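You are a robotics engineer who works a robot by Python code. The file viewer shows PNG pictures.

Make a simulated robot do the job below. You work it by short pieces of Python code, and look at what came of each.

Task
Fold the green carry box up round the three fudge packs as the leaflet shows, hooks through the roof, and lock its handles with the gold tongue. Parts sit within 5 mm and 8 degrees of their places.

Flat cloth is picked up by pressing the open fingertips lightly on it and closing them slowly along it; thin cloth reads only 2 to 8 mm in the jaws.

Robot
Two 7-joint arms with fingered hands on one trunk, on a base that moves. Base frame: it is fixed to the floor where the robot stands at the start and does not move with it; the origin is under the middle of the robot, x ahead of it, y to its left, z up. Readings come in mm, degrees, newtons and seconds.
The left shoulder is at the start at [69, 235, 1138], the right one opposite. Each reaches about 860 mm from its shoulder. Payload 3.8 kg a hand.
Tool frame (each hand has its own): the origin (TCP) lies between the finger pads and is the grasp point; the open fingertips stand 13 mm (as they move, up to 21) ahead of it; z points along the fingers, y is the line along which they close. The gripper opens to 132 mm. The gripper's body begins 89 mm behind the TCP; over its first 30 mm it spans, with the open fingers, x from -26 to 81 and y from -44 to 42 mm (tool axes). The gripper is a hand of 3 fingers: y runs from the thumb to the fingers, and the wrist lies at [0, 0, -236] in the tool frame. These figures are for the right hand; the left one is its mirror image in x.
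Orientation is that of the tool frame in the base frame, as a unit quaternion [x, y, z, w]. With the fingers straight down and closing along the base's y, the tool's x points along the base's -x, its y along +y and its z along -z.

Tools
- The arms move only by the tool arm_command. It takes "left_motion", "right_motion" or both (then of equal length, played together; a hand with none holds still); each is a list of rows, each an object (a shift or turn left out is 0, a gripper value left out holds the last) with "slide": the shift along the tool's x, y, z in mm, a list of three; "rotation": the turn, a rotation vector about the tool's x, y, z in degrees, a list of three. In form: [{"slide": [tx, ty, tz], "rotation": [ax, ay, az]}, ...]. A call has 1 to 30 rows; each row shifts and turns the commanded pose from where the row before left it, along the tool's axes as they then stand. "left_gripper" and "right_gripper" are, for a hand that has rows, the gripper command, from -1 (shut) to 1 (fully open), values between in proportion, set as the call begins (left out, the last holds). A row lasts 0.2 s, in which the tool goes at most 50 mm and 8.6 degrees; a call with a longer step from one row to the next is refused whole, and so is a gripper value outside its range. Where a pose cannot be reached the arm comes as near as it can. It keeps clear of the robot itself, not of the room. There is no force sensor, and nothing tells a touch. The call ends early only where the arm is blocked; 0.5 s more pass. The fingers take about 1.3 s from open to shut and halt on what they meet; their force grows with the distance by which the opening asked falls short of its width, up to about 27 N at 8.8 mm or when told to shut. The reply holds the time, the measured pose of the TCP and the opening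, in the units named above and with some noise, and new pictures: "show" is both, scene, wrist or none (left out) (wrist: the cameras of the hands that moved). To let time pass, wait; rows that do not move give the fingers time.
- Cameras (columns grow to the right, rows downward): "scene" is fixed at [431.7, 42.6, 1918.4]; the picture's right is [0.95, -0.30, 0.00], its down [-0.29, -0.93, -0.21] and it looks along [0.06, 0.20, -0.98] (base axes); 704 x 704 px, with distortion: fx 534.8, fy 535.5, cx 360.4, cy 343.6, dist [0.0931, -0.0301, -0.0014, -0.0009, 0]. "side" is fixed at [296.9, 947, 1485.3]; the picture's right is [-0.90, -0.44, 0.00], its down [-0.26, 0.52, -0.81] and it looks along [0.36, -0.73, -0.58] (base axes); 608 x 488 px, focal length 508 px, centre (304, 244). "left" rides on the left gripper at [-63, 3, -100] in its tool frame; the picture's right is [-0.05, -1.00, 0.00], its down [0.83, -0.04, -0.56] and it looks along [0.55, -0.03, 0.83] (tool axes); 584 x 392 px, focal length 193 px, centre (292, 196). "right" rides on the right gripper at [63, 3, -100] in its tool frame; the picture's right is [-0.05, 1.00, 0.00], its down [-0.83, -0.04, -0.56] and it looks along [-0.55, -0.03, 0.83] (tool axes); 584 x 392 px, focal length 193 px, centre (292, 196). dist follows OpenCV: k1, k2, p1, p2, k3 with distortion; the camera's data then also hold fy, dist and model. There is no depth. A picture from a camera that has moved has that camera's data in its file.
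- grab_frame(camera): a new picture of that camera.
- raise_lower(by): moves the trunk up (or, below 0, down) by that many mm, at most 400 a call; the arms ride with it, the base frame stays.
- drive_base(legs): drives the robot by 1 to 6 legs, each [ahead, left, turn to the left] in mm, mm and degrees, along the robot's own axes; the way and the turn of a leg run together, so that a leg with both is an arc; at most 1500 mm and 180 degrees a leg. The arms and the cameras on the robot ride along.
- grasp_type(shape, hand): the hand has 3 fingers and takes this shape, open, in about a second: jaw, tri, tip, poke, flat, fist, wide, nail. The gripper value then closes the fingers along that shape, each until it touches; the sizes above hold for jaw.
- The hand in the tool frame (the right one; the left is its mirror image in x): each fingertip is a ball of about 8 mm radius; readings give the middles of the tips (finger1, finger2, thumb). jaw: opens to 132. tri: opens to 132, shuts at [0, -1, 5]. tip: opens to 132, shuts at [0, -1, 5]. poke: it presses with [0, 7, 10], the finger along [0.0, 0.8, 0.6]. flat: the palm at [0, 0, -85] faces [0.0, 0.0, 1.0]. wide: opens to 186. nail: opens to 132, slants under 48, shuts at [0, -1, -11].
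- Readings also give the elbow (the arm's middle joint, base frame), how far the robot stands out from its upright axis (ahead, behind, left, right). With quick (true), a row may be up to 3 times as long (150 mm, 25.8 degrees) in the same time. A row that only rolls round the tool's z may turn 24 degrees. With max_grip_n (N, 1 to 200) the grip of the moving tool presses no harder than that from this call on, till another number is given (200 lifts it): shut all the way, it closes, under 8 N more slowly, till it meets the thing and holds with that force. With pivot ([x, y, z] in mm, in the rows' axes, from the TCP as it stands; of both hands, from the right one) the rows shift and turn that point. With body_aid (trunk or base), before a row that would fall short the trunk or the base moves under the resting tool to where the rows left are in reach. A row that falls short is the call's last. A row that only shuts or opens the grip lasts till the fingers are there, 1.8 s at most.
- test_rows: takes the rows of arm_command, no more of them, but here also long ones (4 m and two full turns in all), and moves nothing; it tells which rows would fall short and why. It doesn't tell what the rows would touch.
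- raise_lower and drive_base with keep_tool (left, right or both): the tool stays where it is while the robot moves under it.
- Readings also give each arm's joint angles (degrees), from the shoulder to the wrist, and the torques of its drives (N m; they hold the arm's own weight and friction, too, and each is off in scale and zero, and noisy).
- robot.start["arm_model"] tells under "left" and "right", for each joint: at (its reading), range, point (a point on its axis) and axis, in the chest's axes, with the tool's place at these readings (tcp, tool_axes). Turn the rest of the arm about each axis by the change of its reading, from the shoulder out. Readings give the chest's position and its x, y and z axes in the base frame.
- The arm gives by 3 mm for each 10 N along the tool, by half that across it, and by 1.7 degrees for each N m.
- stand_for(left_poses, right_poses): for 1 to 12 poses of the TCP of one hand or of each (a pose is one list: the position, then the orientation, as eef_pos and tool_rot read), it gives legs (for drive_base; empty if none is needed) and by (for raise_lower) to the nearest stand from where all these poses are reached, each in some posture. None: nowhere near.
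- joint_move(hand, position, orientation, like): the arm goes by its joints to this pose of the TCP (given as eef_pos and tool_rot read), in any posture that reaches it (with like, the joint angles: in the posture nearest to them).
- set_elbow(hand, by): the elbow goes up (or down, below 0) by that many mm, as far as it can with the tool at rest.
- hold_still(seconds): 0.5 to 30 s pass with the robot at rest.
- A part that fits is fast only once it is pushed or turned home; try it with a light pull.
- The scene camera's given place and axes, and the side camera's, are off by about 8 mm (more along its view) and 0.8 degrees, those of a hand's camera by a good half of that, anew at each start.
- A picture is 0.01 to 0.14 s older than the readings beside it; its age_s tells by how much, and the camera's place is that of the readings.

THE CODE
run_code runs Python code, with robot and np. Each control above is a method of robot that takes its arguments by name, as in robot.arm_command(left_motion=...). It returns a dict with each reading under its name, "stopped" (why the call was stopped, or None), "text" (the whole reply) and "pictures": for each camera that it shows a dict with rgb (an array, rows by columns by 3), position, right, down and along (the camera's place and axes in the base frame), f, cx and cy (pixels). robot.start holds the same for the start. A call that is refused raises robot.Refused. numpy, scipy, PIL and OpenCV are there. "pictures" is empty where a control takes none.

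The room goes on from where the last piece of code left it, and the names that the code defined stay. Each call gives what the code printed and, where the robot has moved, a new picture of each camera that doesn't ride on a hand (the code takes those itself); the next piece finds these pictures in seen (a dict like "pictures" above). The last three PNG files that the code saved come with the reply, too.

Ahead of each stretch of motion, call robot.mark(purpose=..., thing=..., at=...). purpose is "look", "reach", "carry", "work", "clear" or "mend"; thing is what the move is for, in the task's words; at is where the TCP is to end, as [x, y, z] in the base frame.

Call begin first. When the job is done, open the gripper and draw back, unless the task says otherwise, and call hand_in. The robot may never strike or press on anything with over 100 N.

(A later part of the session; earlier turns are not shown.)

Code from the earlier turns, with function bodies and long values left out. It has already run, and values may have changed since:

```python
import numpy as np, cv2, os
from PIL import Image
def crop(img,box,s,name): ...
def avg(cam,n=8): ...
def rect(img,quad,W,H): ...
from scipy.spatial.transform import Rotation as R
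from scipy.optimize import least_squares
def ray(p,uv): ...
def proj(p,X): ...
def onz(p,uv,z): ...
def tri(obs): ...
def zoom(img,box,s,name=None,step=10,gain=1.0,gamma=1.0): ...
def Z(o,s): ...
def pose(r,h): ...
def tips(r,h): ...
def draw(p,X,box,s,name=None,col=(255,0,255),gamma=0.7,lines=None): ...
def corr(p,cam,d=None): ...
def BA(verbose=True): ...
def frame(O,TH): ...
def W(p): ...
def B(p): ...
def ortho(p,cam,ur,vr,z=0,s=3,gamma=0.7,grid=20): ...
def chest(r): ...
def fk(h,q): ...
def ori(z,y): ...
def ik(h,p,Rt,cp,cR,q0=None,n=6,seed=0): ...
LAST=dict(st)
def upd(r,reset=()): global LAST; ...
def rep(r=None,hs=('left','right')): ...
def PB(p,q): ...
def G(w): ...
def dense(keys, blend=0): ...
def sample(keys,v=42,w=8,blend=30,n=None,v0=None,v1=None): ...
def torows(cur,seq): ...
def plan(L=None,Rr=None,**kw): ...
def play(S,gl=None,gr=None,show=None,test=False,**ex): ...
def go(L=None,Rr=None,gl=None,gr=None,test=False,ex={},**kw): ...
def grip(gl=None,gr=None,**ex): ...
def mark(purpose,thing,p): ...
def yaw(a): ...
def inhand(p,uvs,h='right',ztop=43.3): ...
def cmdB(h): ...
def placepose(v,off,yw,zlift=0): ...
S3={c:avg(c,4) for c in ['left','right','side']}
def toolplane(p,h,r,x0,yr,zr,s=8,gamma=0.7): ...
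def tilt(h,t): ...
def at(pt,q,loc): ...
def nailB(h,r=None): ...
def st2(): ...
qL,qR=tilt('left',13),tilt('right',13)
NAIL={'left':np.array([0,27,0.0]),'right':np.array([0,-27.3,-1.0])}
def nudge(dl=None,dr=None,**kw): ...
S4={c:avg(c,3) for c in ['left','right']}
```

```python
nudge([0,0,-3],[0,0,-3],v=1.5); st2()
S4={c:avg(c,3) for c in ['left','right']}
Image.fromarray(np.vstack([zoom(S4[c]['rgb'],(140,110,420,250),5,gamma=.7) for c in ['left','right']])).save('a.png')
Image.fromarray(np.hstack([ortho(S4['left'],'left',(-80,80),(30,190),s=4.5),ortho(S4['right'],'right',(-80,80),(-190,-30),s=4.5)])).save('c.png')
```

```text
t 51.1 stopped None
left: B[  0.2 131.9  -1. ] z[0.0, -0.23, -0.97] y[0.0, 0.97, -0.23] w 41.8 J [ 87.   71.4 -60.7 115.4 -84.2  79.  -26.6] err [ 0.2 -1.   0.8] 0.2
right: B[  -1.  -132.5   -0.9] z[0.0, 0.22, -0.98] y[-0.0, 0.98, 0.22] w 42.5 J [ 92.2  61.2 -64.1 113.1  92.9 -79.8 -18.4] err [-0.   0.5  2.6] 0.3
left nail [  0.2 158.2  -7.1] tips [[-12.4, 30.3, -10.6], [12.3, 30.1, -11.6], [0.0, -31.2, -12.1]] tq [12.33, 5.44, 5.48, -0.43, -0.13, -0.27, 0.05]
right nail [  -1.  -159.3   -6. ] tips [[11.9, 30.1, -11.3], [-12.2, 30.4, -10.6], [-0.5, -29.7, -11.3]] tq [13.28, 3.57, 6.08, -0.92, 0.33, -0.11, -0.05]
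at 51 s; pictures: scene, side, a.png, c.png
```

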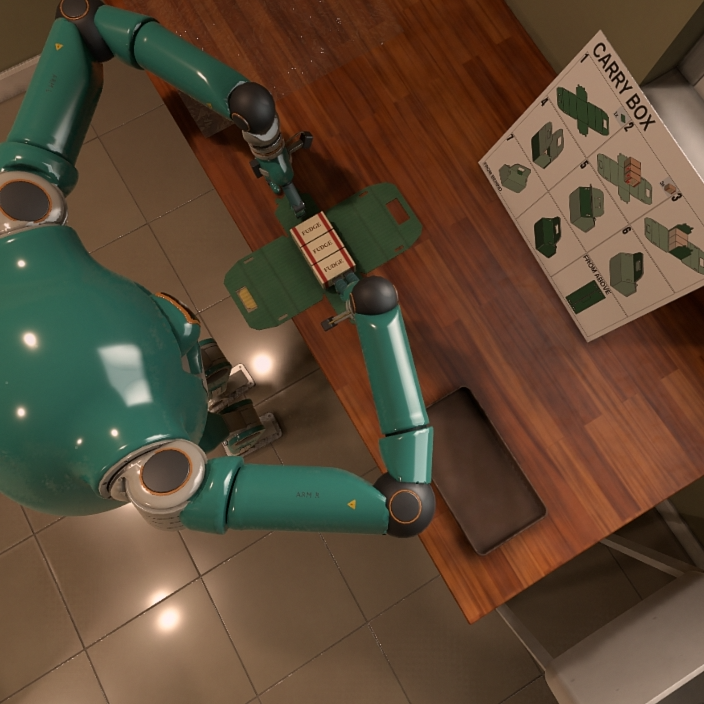

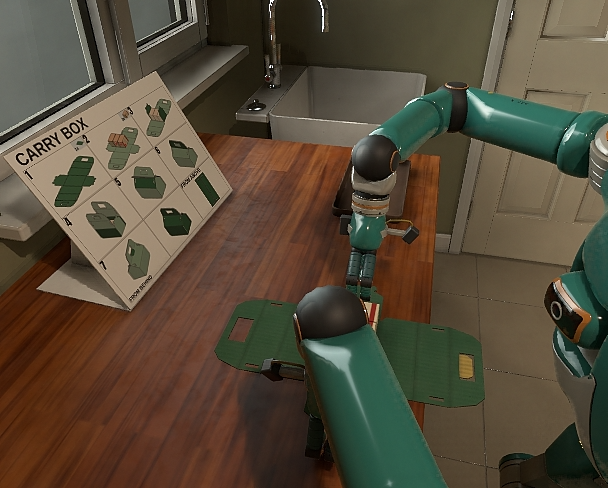

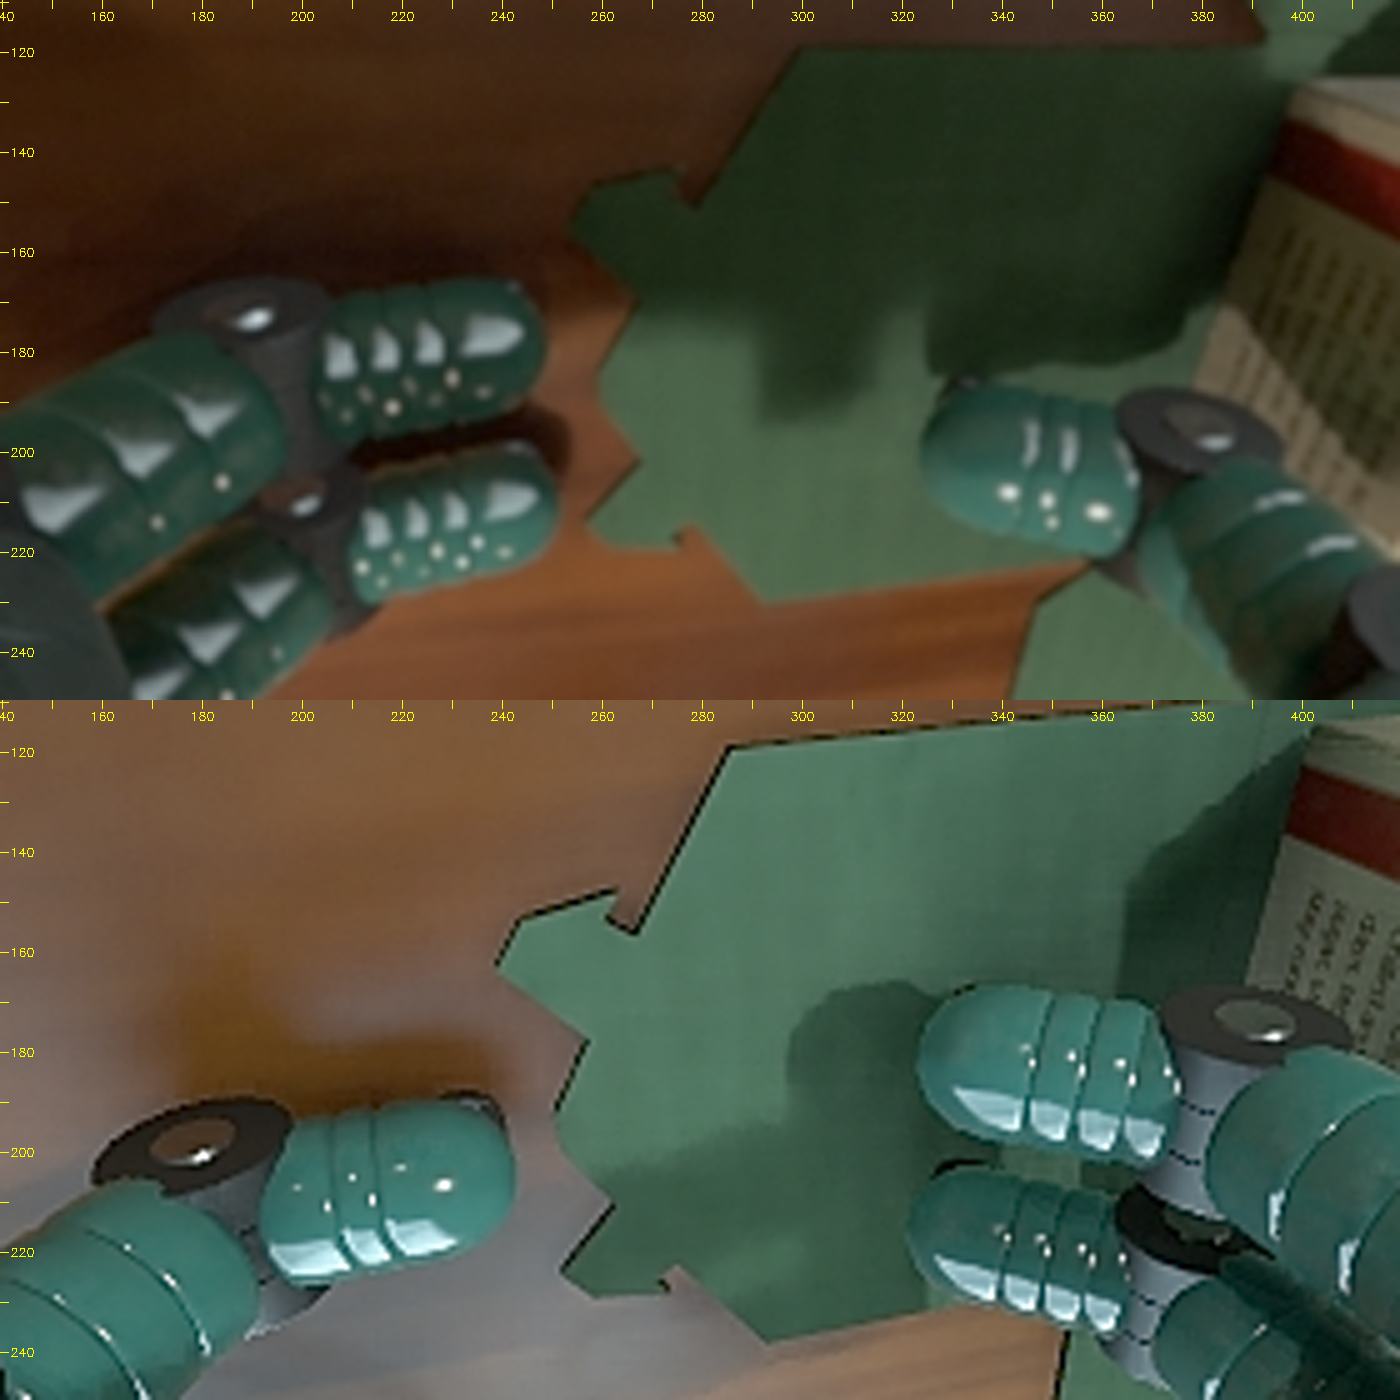

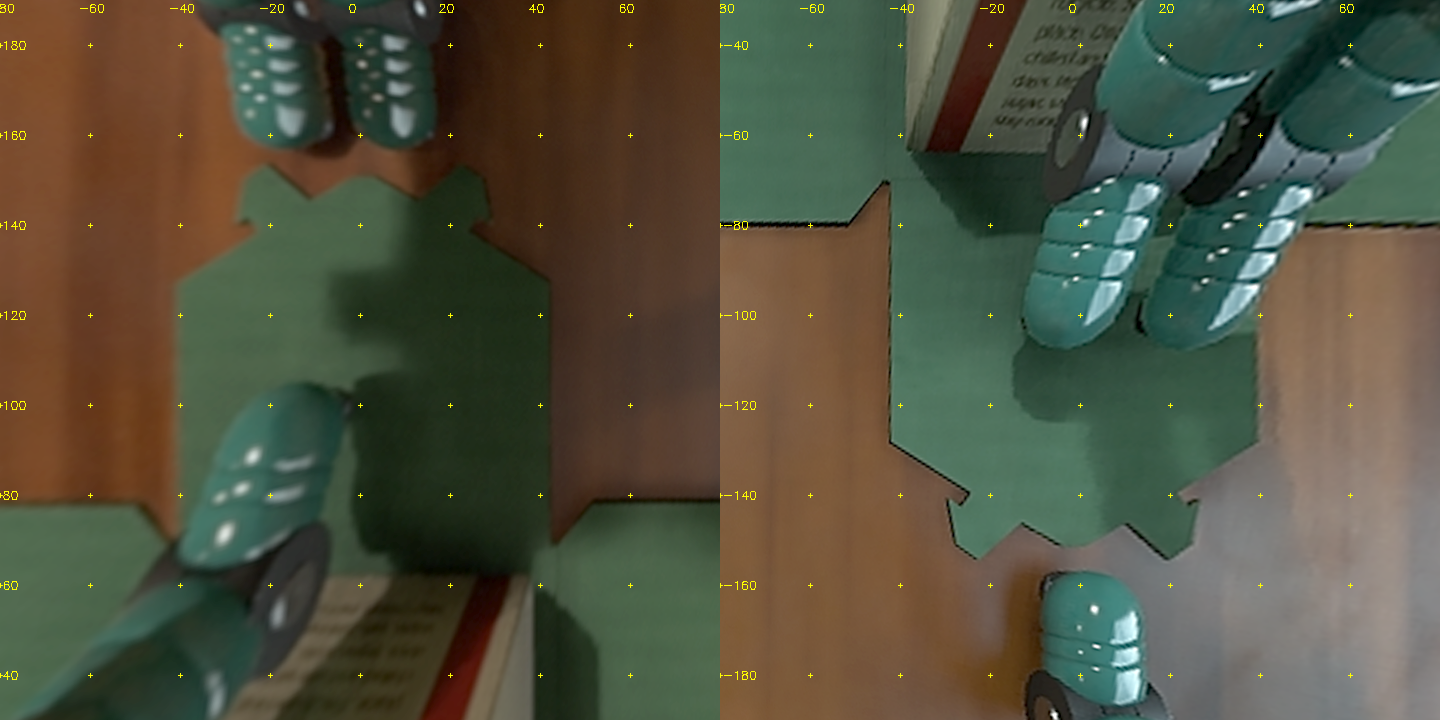

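```python
mark('work','end walls of the carry box',[0,60,60])
nudge([0,-11.5,-0.5],[0,11,0],v=2); st2()
S4={c:avg(c,3) for c in ['left','right']}
Image.fromarray(np.vstack([zoom(S4[c]['rgb'],(140,110,420,250),5,gamma=.7) for c in ['left','right']])).save('a.png')
Image.fromarray(np.hstack([ortho(S4['left'],'left',(-80,80),(30,190),s=4.5),ortho(S4['right'],'right',(-80,80),(-190,-30),s=4.5)])).save('c.png')
```

```text
t 52.8 stopped None
left: B[ -0.1 121.7   0.4] z[0.0, -0.21, -0.98] y[-0.0, 0.98, -0.21] w 44.0 J [ 87.9  69.6 -61.1 115.1 -85.   79.7 -24.8] err [-0.1  0.3  2.7] 0.6
right: B[   0.2 -122.3   -0.4] z[0.0, 0.22, -0.98] y[0.01, 0.98, 0.22] w 46.0 J [ 93.   59.5 -64.3 112.4  92.5 -80.4 -17.1] err [ 1.2 -0.3  3.1] 0.6
left nail [ -0.1 148.1  -5.4] tips [[-11.8, 30.9, -10.1], [11.2, 31.5, -9.6], [0.0, -31.2, -12.1]] tq [12.05, 3.29, 4.67, 0.21, 0.06, -0.84, 0.1]
right nail [   0.  -149.2   -5.3] tips [[11.9, 30.1, -11.3], [-12.2, 30.4, -10.6], [-0.7, -33.6, -12.1]] tq [13.18, 1.99, 6.96, -0.33, 0.53, 1.0, -0.11]
at 53 s; pictures: scene, side, a.png, c.png
```

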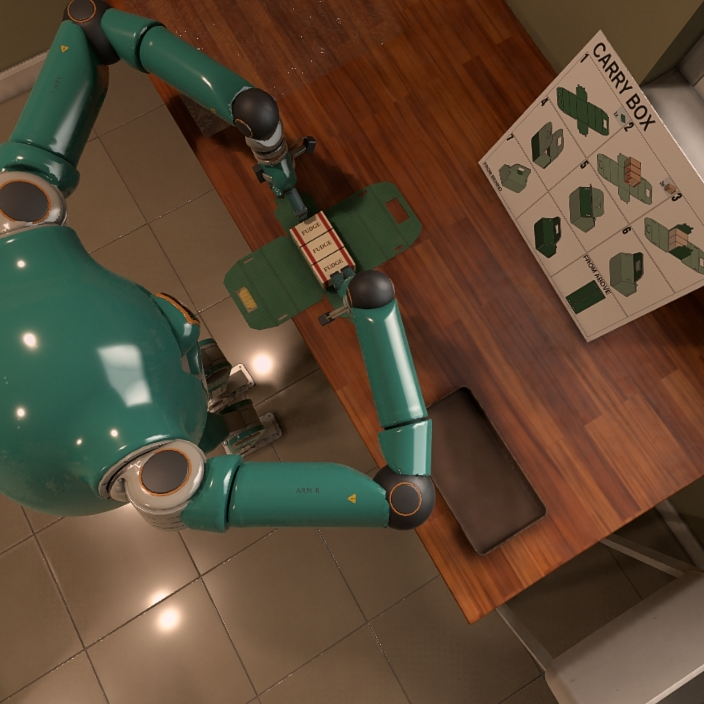

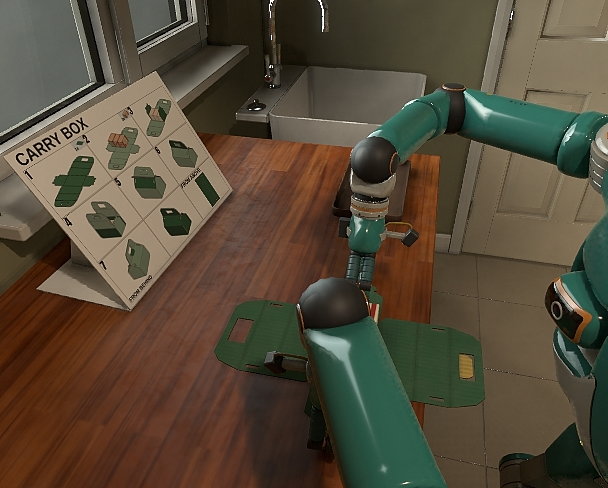

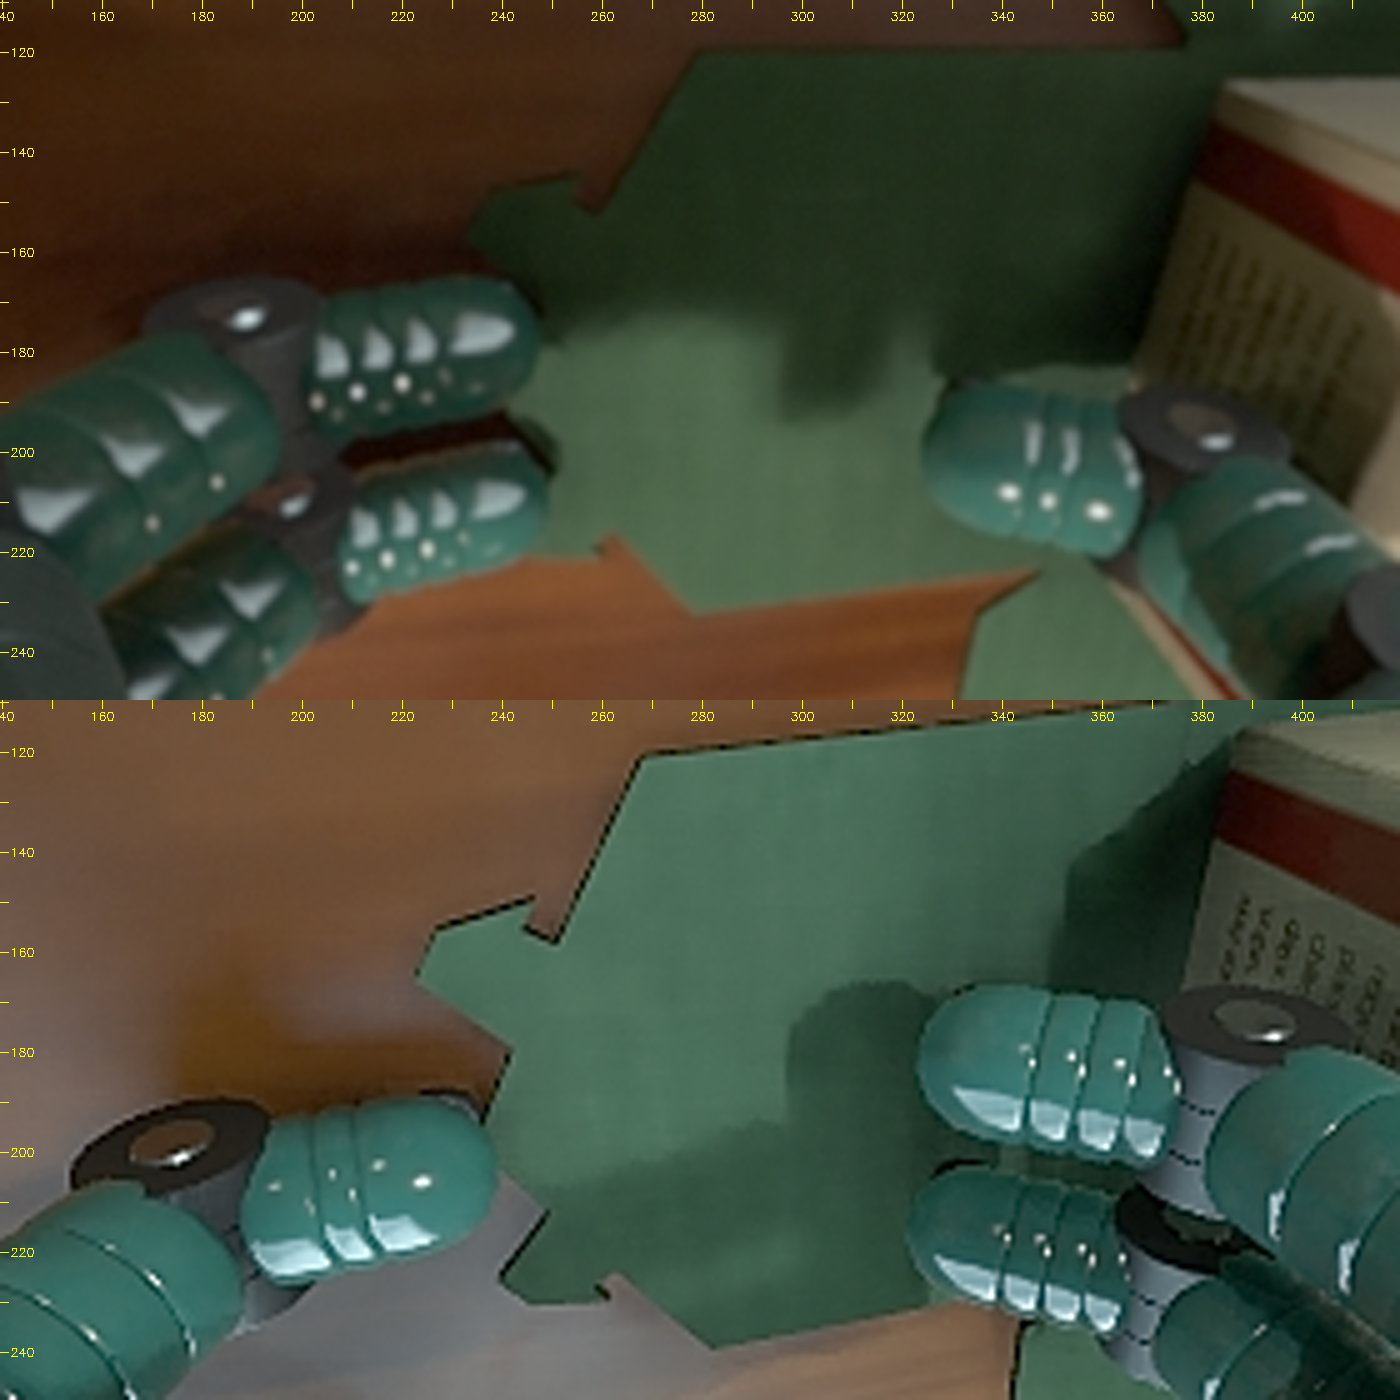

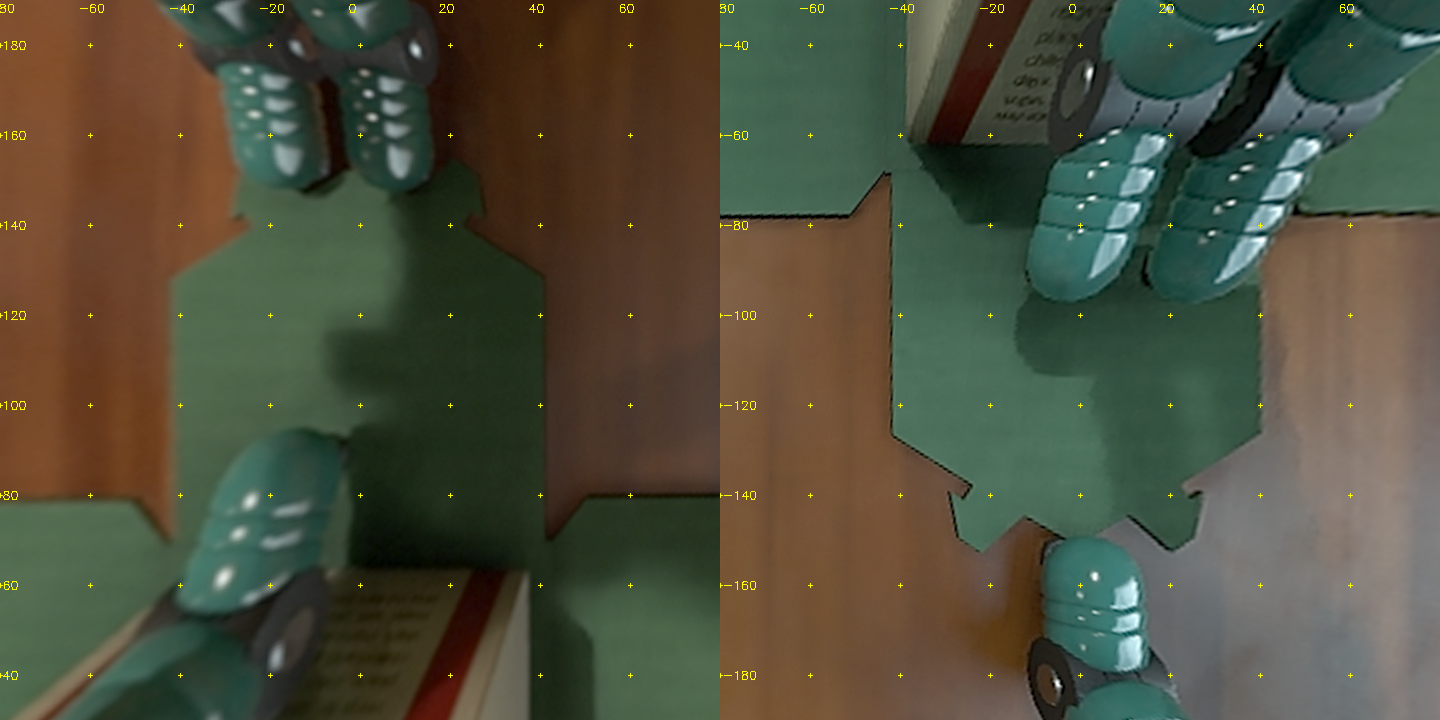

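```python
L0,qL=cmdB('left'); R0,qR=cmdB('right')
def arcs(ths,ex=0.5):
    Ls=[];Rs=[]
    for th in ths:
        t=np.radians(th)
        Ls.append(PB(L0+[0,-((80-(80-ex)*np.cos(t))),2.5+(80-ex)*np.sin(t)],qL)); Rs.append(PB(R0+[0,83-(83-ex)*np.cos(t),2.5+(83-ex)*np.sin(t)],qR))
    return {'left':Ls,'right':Rs}
play(arcs([0,1.5,3.5,6,9,12,16,20])); rep(); st2()
def handpics(name='a.png',s=2,cams=('left','right'),gamma=.7):
    S={c:avg(c,2) for c in cams}
    Image.fromarray(np.vstack([zoom(S[c]['rgb'],(0,0,584,392),s,gamma=gamma) for c in cams])).save(name); return S
S4=handpics()
```

```text
t 54.9 stopped None
left: B[ -0.5 118.8  26.1] z[-0.0, -0.22, -0.98] y[-0.0, 0.98, -0.22] w 44.2 J [ 90.7  69.7 -60.8 114.6 -82.1  81.5 -24.3] err [-0.5  2.7 -1.2] 0.5
right: B[  -0.2 -119.9   27.7] z[0.0, 0.22, -0.98] y[0.01, 0.98, 0.22] w 42.8 J [ 95.   59.4 -62.7 111.9  95.1 -82.7 -16.7] err [ 0.8 -3.4  0.5] 0.6
left nail [ -0.5 145.2  20.3] tips [[-11.5, 30.2, -11.2], [12.0, 30.5, -10.7], [0.0, -31.2, -12.1]] tq [14.76, 2.93, 7.22, 0.23, 0.4, -1.7, 0.05]
right nail [  -0.3 -146.7   22.8] tips [[11.9, 30.1, -11.3], [-12.2, 30.4, -10.6], [-0.7, -31.2, -12.1]] tq [15.45, 1.92, 8.07, -0.28, 0.83, 1.38, -0.1]
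at 55 s; pictures: scene, side, a.png
```

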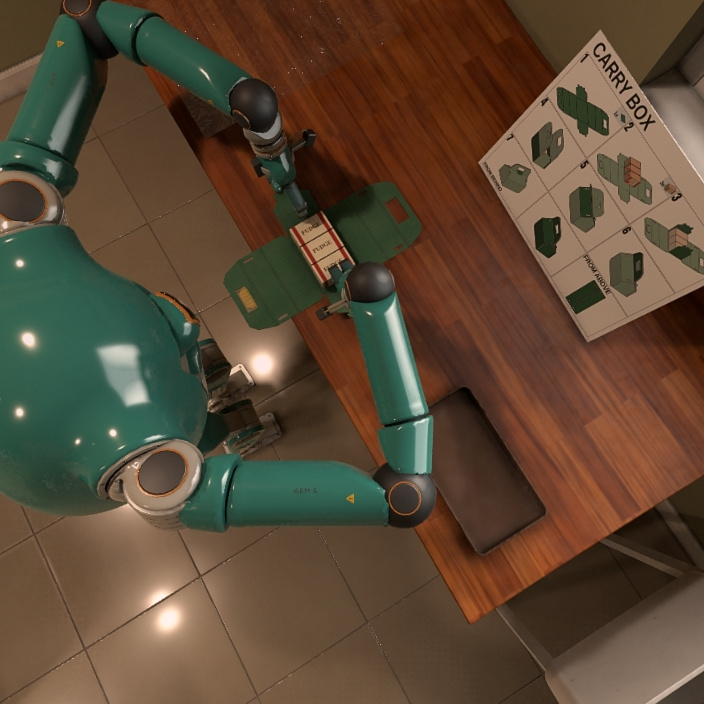

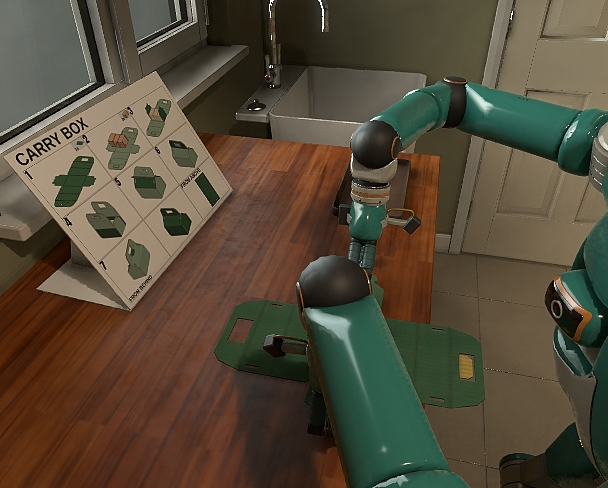

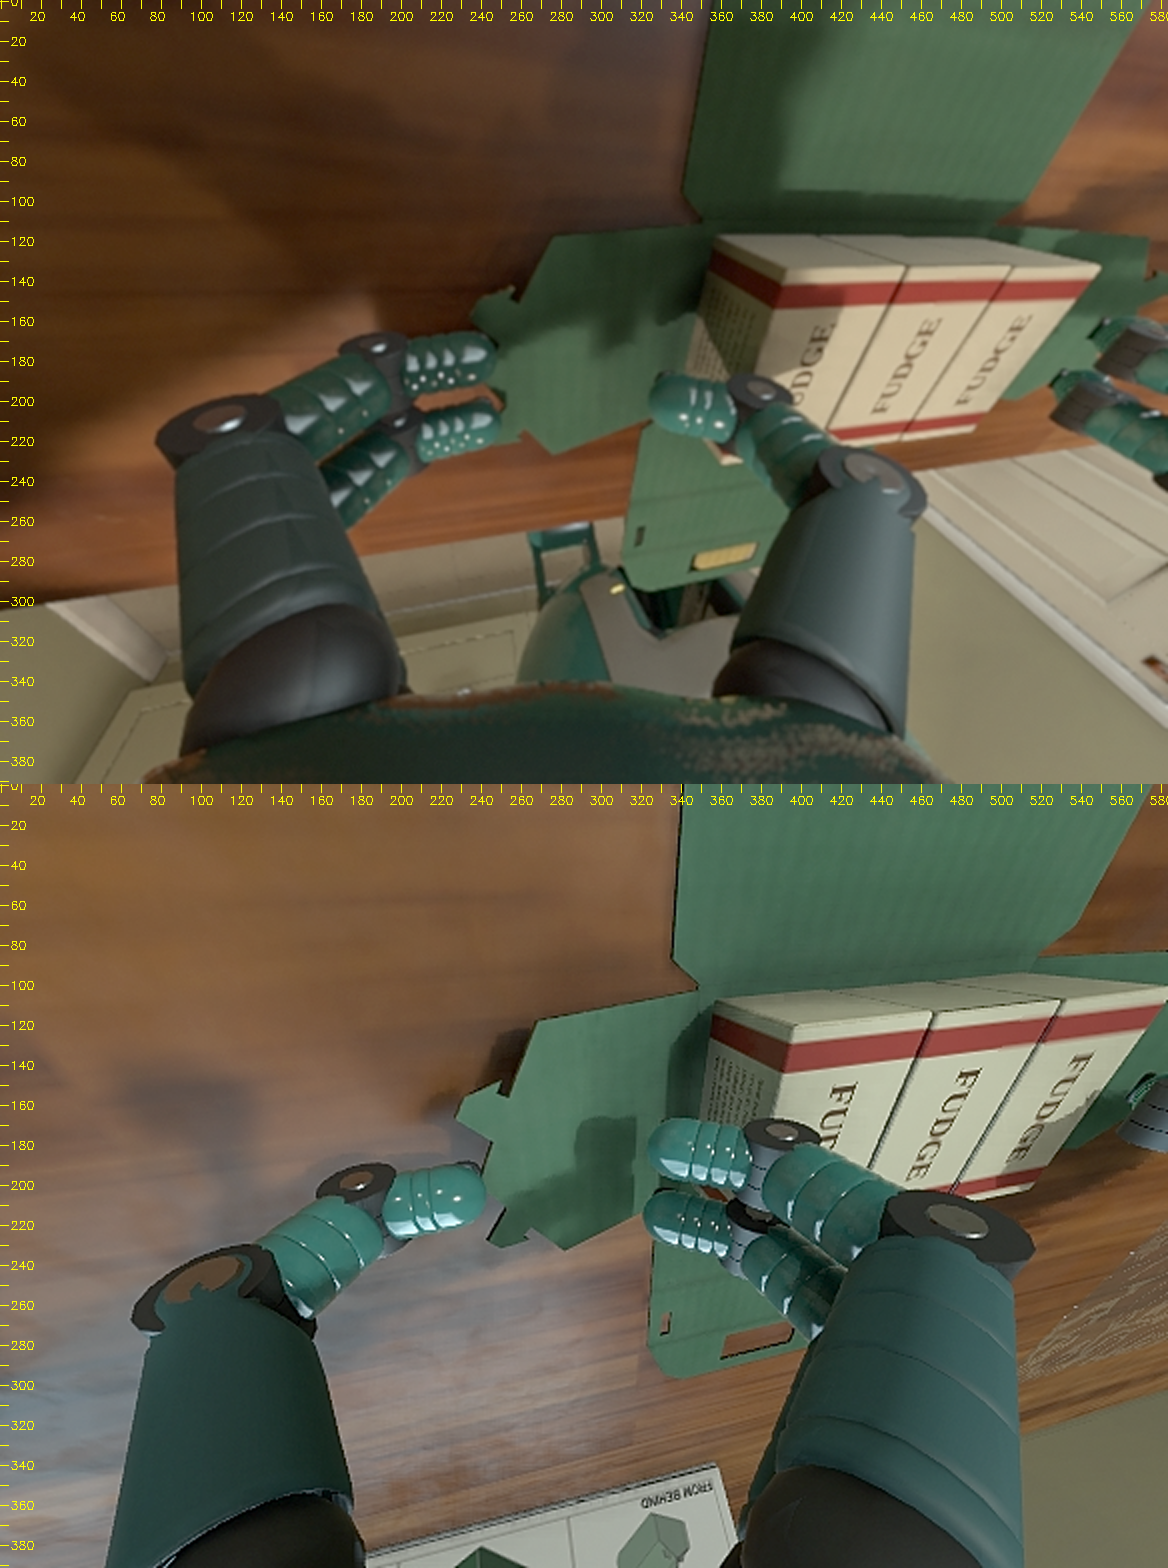

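```python
def arcs2(ths,exs):
    S={'left':[],'right':[]}
    for th,ex in zip(ths,exs):
        s=arcs([th],ex); S['left']+=s['left']; S['right']+=s['right']
    return S
play(arcs2([24,29,35,41,47,52,55],[0.2,0,-0.3,-0.5,-0.7,-0.8,-0.8])); rep(); st2()
S4=handpics()
```

```text
t 56.8 stopped None
left: B[ 0.9 87.9 65.6] z[0.0, -0.22, -0.97] y[0.0, 0.97, -0.22] w 41.5 J [ 96.2  65.8 -59.1 113.  -79.2  85.4 -20.2] err [ 0.9  0.1 -0.7] 0.1
right: B[ -0.6 -86.9  71.4] z[0.0, 0.22, -0.98] y[-0.0, 0.98, 0.22] w 42.4 J [100.7  54.8 -61.  108.8  98.3 -86.5 -13.3] err [0.4 0.1 3.7] 0.2
left nail [  1.  114.2  59.5] tips [[-12.1, 29.2, -9.7], [12.4, 28.9, -10.8], [0.0, -31.2, -12.1]] tq [14.13, 5.63, 6.6, -1.02, -0.02, -0.32, 0.03]
right nail [  -0.6 -113.8   66.3] tips [[11.9, 30.1, -11.3], [-12.2, 30.4, -10.6], [0.9, -31.0, -12.0]] tq [15.85, 3.94, 7.97, -1.44, 0.46, -0.11, 0.0]
at 57 s; pictures: scene, side, a.png
```

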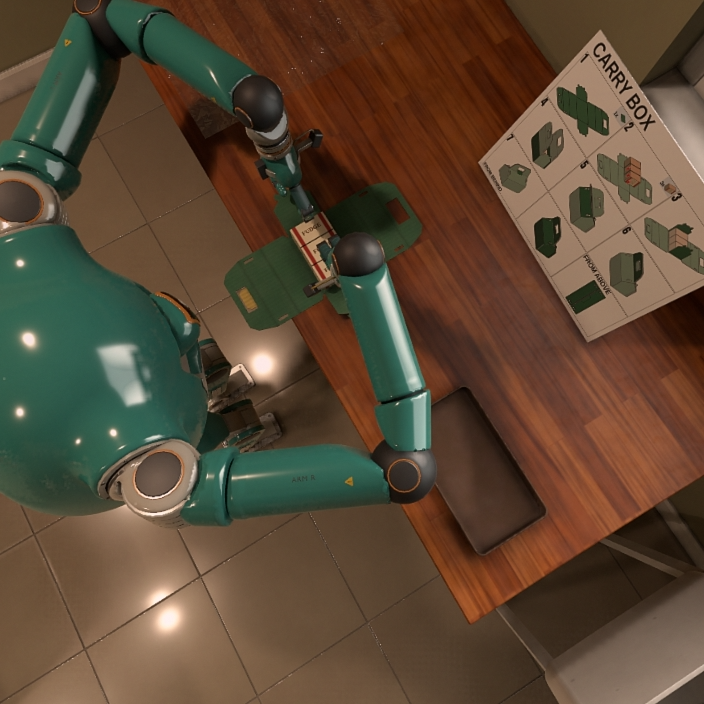

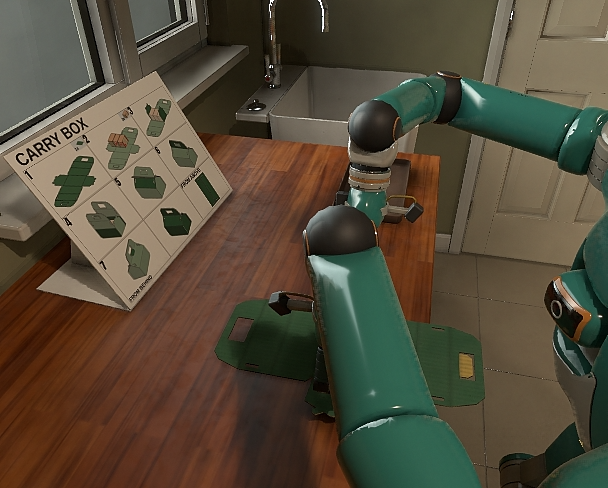

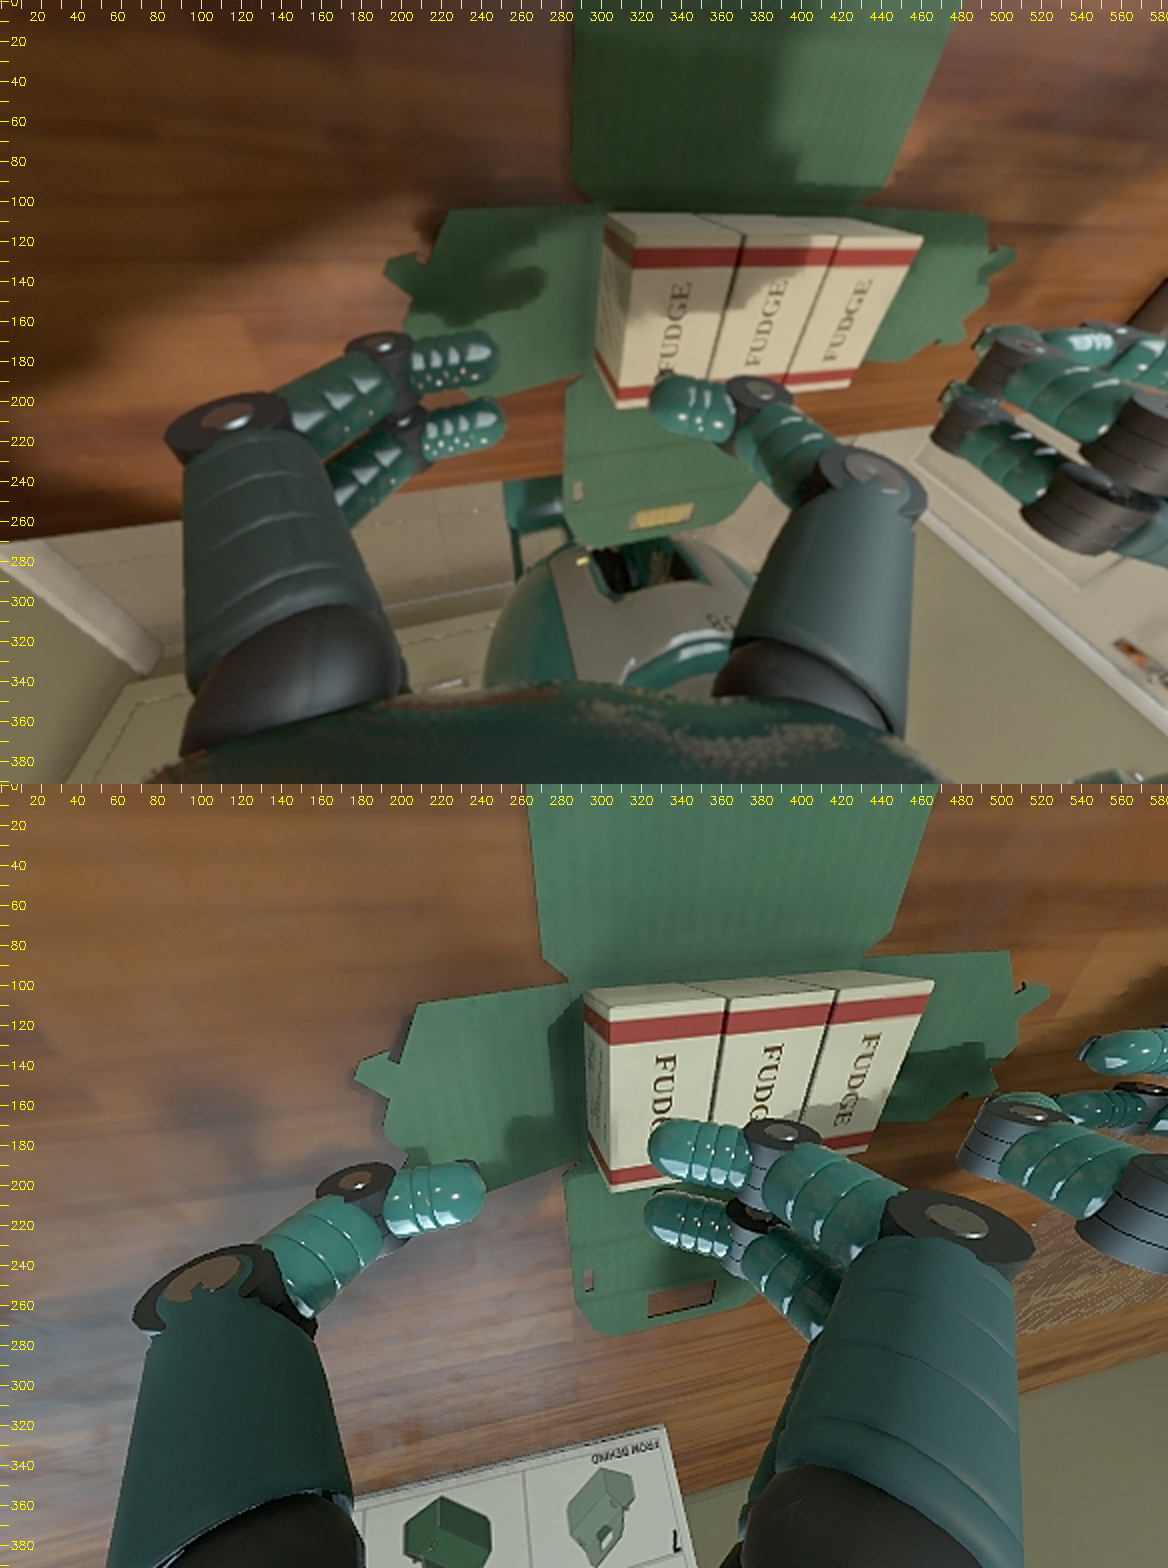

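```python
HU,HV=42.7,68.5
EW=[(41,0),(41,60),(22.8,70.6),(24.6,73.6),(28.3,72.2),(26.5,82),(22,85.5),(11.5,78),(2,83)]
EW=EW+[(-a,b) for a,b in EW[::-1]]
BOX=dict(du=0.,dv=1.7,dz=-1.5,yaw=0.,eL=20.,eR=20.,wN=0.,rN=0.,hN=0.,wF=0.,rF=0.,hF=0.,tg=0.)
def boxpts(b):
    o={}
    def T(P):
        P=np.array(P,float); return R.from_euler('z',b['yaw'],degrees=True).apply(P)+[b['du'],b['dv'],b['dz']]
    o['floor']=T([(-HU,-HV,0),(-HU,HV,0),(HU,HV,0),(HU,-HV,0),(-HU,-HV,0)])
    for n,s in (('eL',1),('eR',-1)):
        t=np.radians(b[n]); o[n]=T([(u,s*(HV+r*np.cos(t)),r*np.sin(t)) for u,r in EW])
    for n,s in (('N',-1),('F',1)):
        a1=np.radians(b['w'+n]); a2=a1+np.radians(b['r'+n]); a3=a2+np.radians(b['h'+n])
        d=lambda a:np.array([s*np.cos(a),0,np.sin(a)])
        p0=np.array([s*HU,0,0]); p1=p0+60.3*d(a1); p2=p1+50*d(a2)
        def pan(p,a,L): return T([p+r*d(a)+[0,v,0] for r,v in L])
        o['w'+n]=pan(p0,a1,[(0,68.5),(9,78),(60.3,78),(60.3,-78),(9,-78),(0,-68.5)])
        o['r'+n]=pan(p1,a2,[(0,78),(50,78),(50,-78),(0,-78)])
        for k,sv in (('L',1),('R',-1)): o['s'+n+k]=pan(p1,a2,[(21.3,sv*65.5),(41.5,sv*65.5),(41.5,sv*71),(21.3,sv*71),(21.3,sv*65.5)])
        o['h'+n]=pan(p2,a3,[(0,78),(35,66),(47,52),(47,-52),(35,-66),(0,-78)])
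        r0=13 if n=='N' else 8
        o['o'+n]=pan(p2,a3,[(r0,26),(35,26),(35,-26),(r0,-26),(r0,26)])
        if n=='N': o['tg']=pan(p2+13*d(a3),a3+np.radians(b['tg']),[(0,22),(13,22),(19,16),(19,-16),(13,-22),(0,-22)])
    return o
def over(p,cam,b=None,box=None,s=2,gamma=.7,only=None,col=(255,0,255)):
    o=boxpts(b or BOX); cp_=corr(p,cam); L=[]
    for k,v in o.items():
        if only and k not in only: continue
        v=W(v)
        if np.all((v-cp_['position'])@cp_['along']>10): L.append(v)
    h,w=p['rgb'].shape[:2]
    return draw(cp_,None,box or (0,0,w,h),s,lines=L,gamma=gamma,col=col)
def fitbox(obs,free,b=None,prior={}):
    b=dict(b or BOX)
    def f(x):
        bb=dict(b); bb.update(zip(free,x)); o=boxpts(bb); r=[]
        for cam,p,k,i,uv in obs: r+=list(proj(corr(p,cam),W(o[k][i]))[0]-np.array(uv))
        for k,sg in prior.items(): r.append((bb[k]-b[k])/sg)
        return np.array(r)
    s=least_squares(f,[b[k] for k in free],loss='soft_l1'); b.update(zip(free,[float(x) for x in s.x]))
    print({k:round(b[k],1) for k in free},'res',s.fun.round(1)); return b
l=lambda x,y:(x/2,y/2); rr=lambda x,y:(x/2,(y-784)/2)
obs=[('left',S4['left'],'eL',1,l(448,208)),('left',S4['left'],'eL',6,l(383,271)),('left',S4['left'],'floor',2,l(596,204)),('left',S4['left'],'eR',1,l(984,214)),('left',S4['left'],'eR',6,l(1016,255)),('left',S4['left'],'floor',1,l(583,374)),
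('right',S4['right'],'eR',16,rr(418,1003)),('right',S4['right'],'eR',11,rr(354,1076)),('right',S4['right'],'floor',0,rr(569,981)),('right',S4['right'],'eL',16,rr(1009,950)),('right',S4['right'],'eL',11,rr(1050,995)),('right',S4['right'],'floor',3,rr(580,1163))]
BOX=fitbox(obs,['du','dv','dz','yaw','eL','eR'])
Image.fromarray(np.vstack([over(S4[c],c,box=(120,60,584,300),s=3) for c in ('left','right')])).save('a.png')
```

```text
{'du': 0.4, 'dv': -0.1, 'dz': -1.2, 'yaw': 0.2, 'eL': 18.7, 'eR': 18.9} res [-0.3  0.8 -0.9  1.1 -2.1 -2.9  0.5  0.1 -0.9  1.4 -0.  -0.4 -1.8  1.4 -0.2  0.5 -0.6 -0.9  0.3  0.7 -0.6  0.7 -0.1 -1.2]
at 57 s; pictures: a.png
```

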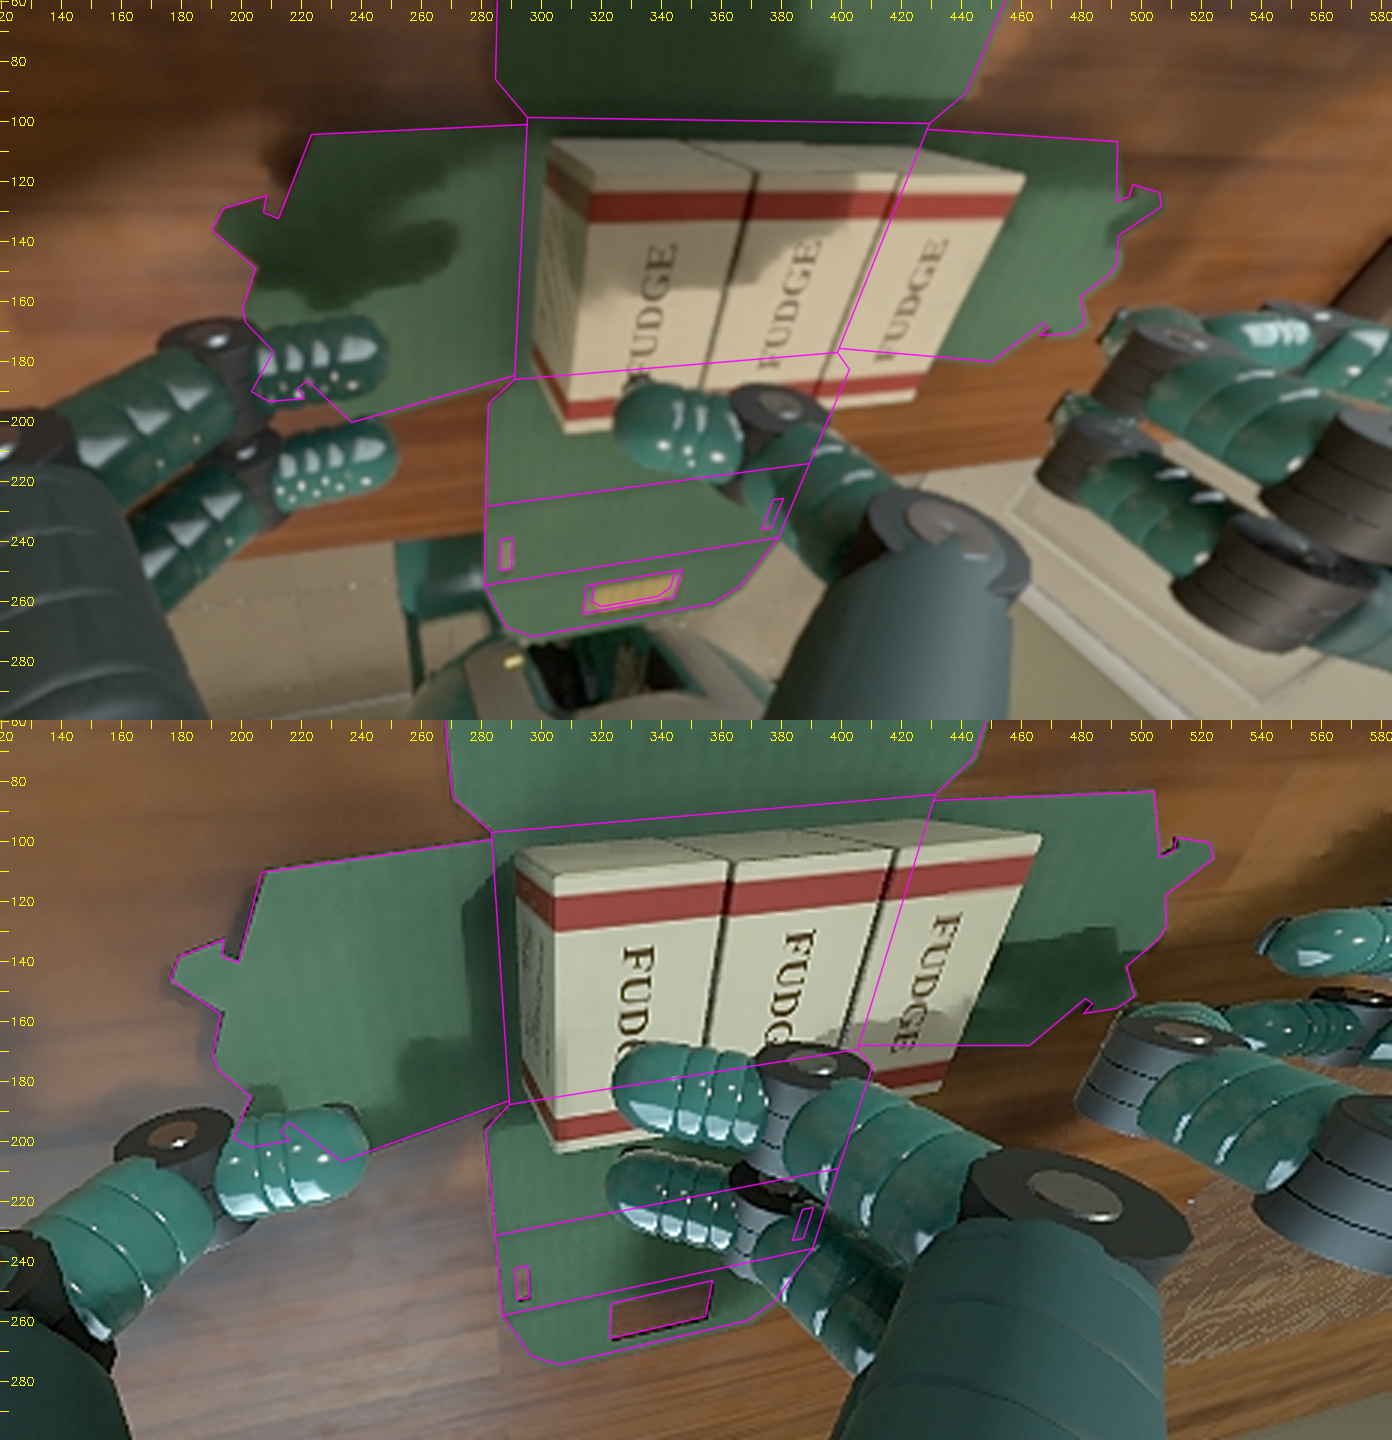

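```python
BALL={'left':np.array([0,29.8,-10.5]),'right':np.array([0,-31,-12.])}
def ballarc(h,th,tl,r=69,off=9.0):
    s=1 if h=='left' else -1; t=np.radians(th)
    return at([0,s*(HV+r*np.cos(t)+off*np.sin(t)),-1.5+r*np.sin(t)-off*np.cos(t)],tilt(h,tl),BALL[h])
def ballB(h):
    p,q=pose(LAST,h); return B(p+q.apply(BALL[h]))
K={}
for h,s in (('left',1),('right',-1)):
    K[h]=[at([0,s*166,42],tilt(h,20),BALL[h]),at([0,s*164,8],tilt(h,22),BALL[h]),at([0,s*142,8],tilt(h,22),BALL[h])]
S=plan(K['left'],K['right'],v=16,blend=8,v1=6)
play(S,test=True)
mark('work','end walls of the carry box',[0,60,90])
play(S); rep(); print(ballB('left'),ballB('right'))
S4=handpics()
```

```text
8 rows; every row is in reach
left fingertips at the last pose, as now bent (base frame): [[459.0, 572.0, 912.0], [435.0, 567.0, 913.0], [460.0, 516.0, 937.0]]
right fingertips at the last pose, as now bent (base frame): [[489.0, 348.0, 935.0], [512.0, 353.0, 935.0], [514.0, 295.0, 914.0]]
t 58.8 stopped None
left: B[ -0.7 109.3   8.3] z[-0.0, -0.37, -0.93] y[0.0, 0.93, -0.37] w 41.9 J [ 83.2  72.  -57.  115.2 -80.5  72.8 -29.2] err [-0.7 -1.1 -1.1] 0.2
right: B[  -0.4 -109.3    8.8] z[0.0, 0.37, -0.93] y[0.0, 0.93, 0.37] w 42.4 J [ 88.1  61.7 -59.8 113.1  95.1 -73.7 -20.7] err [-0.4 -0.5  0.3] 0.2
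[ -0.6 140.9   7. ] [  -0.5 -142.5    8.4]
at 59 s; pictures: scene, side, a.png
```

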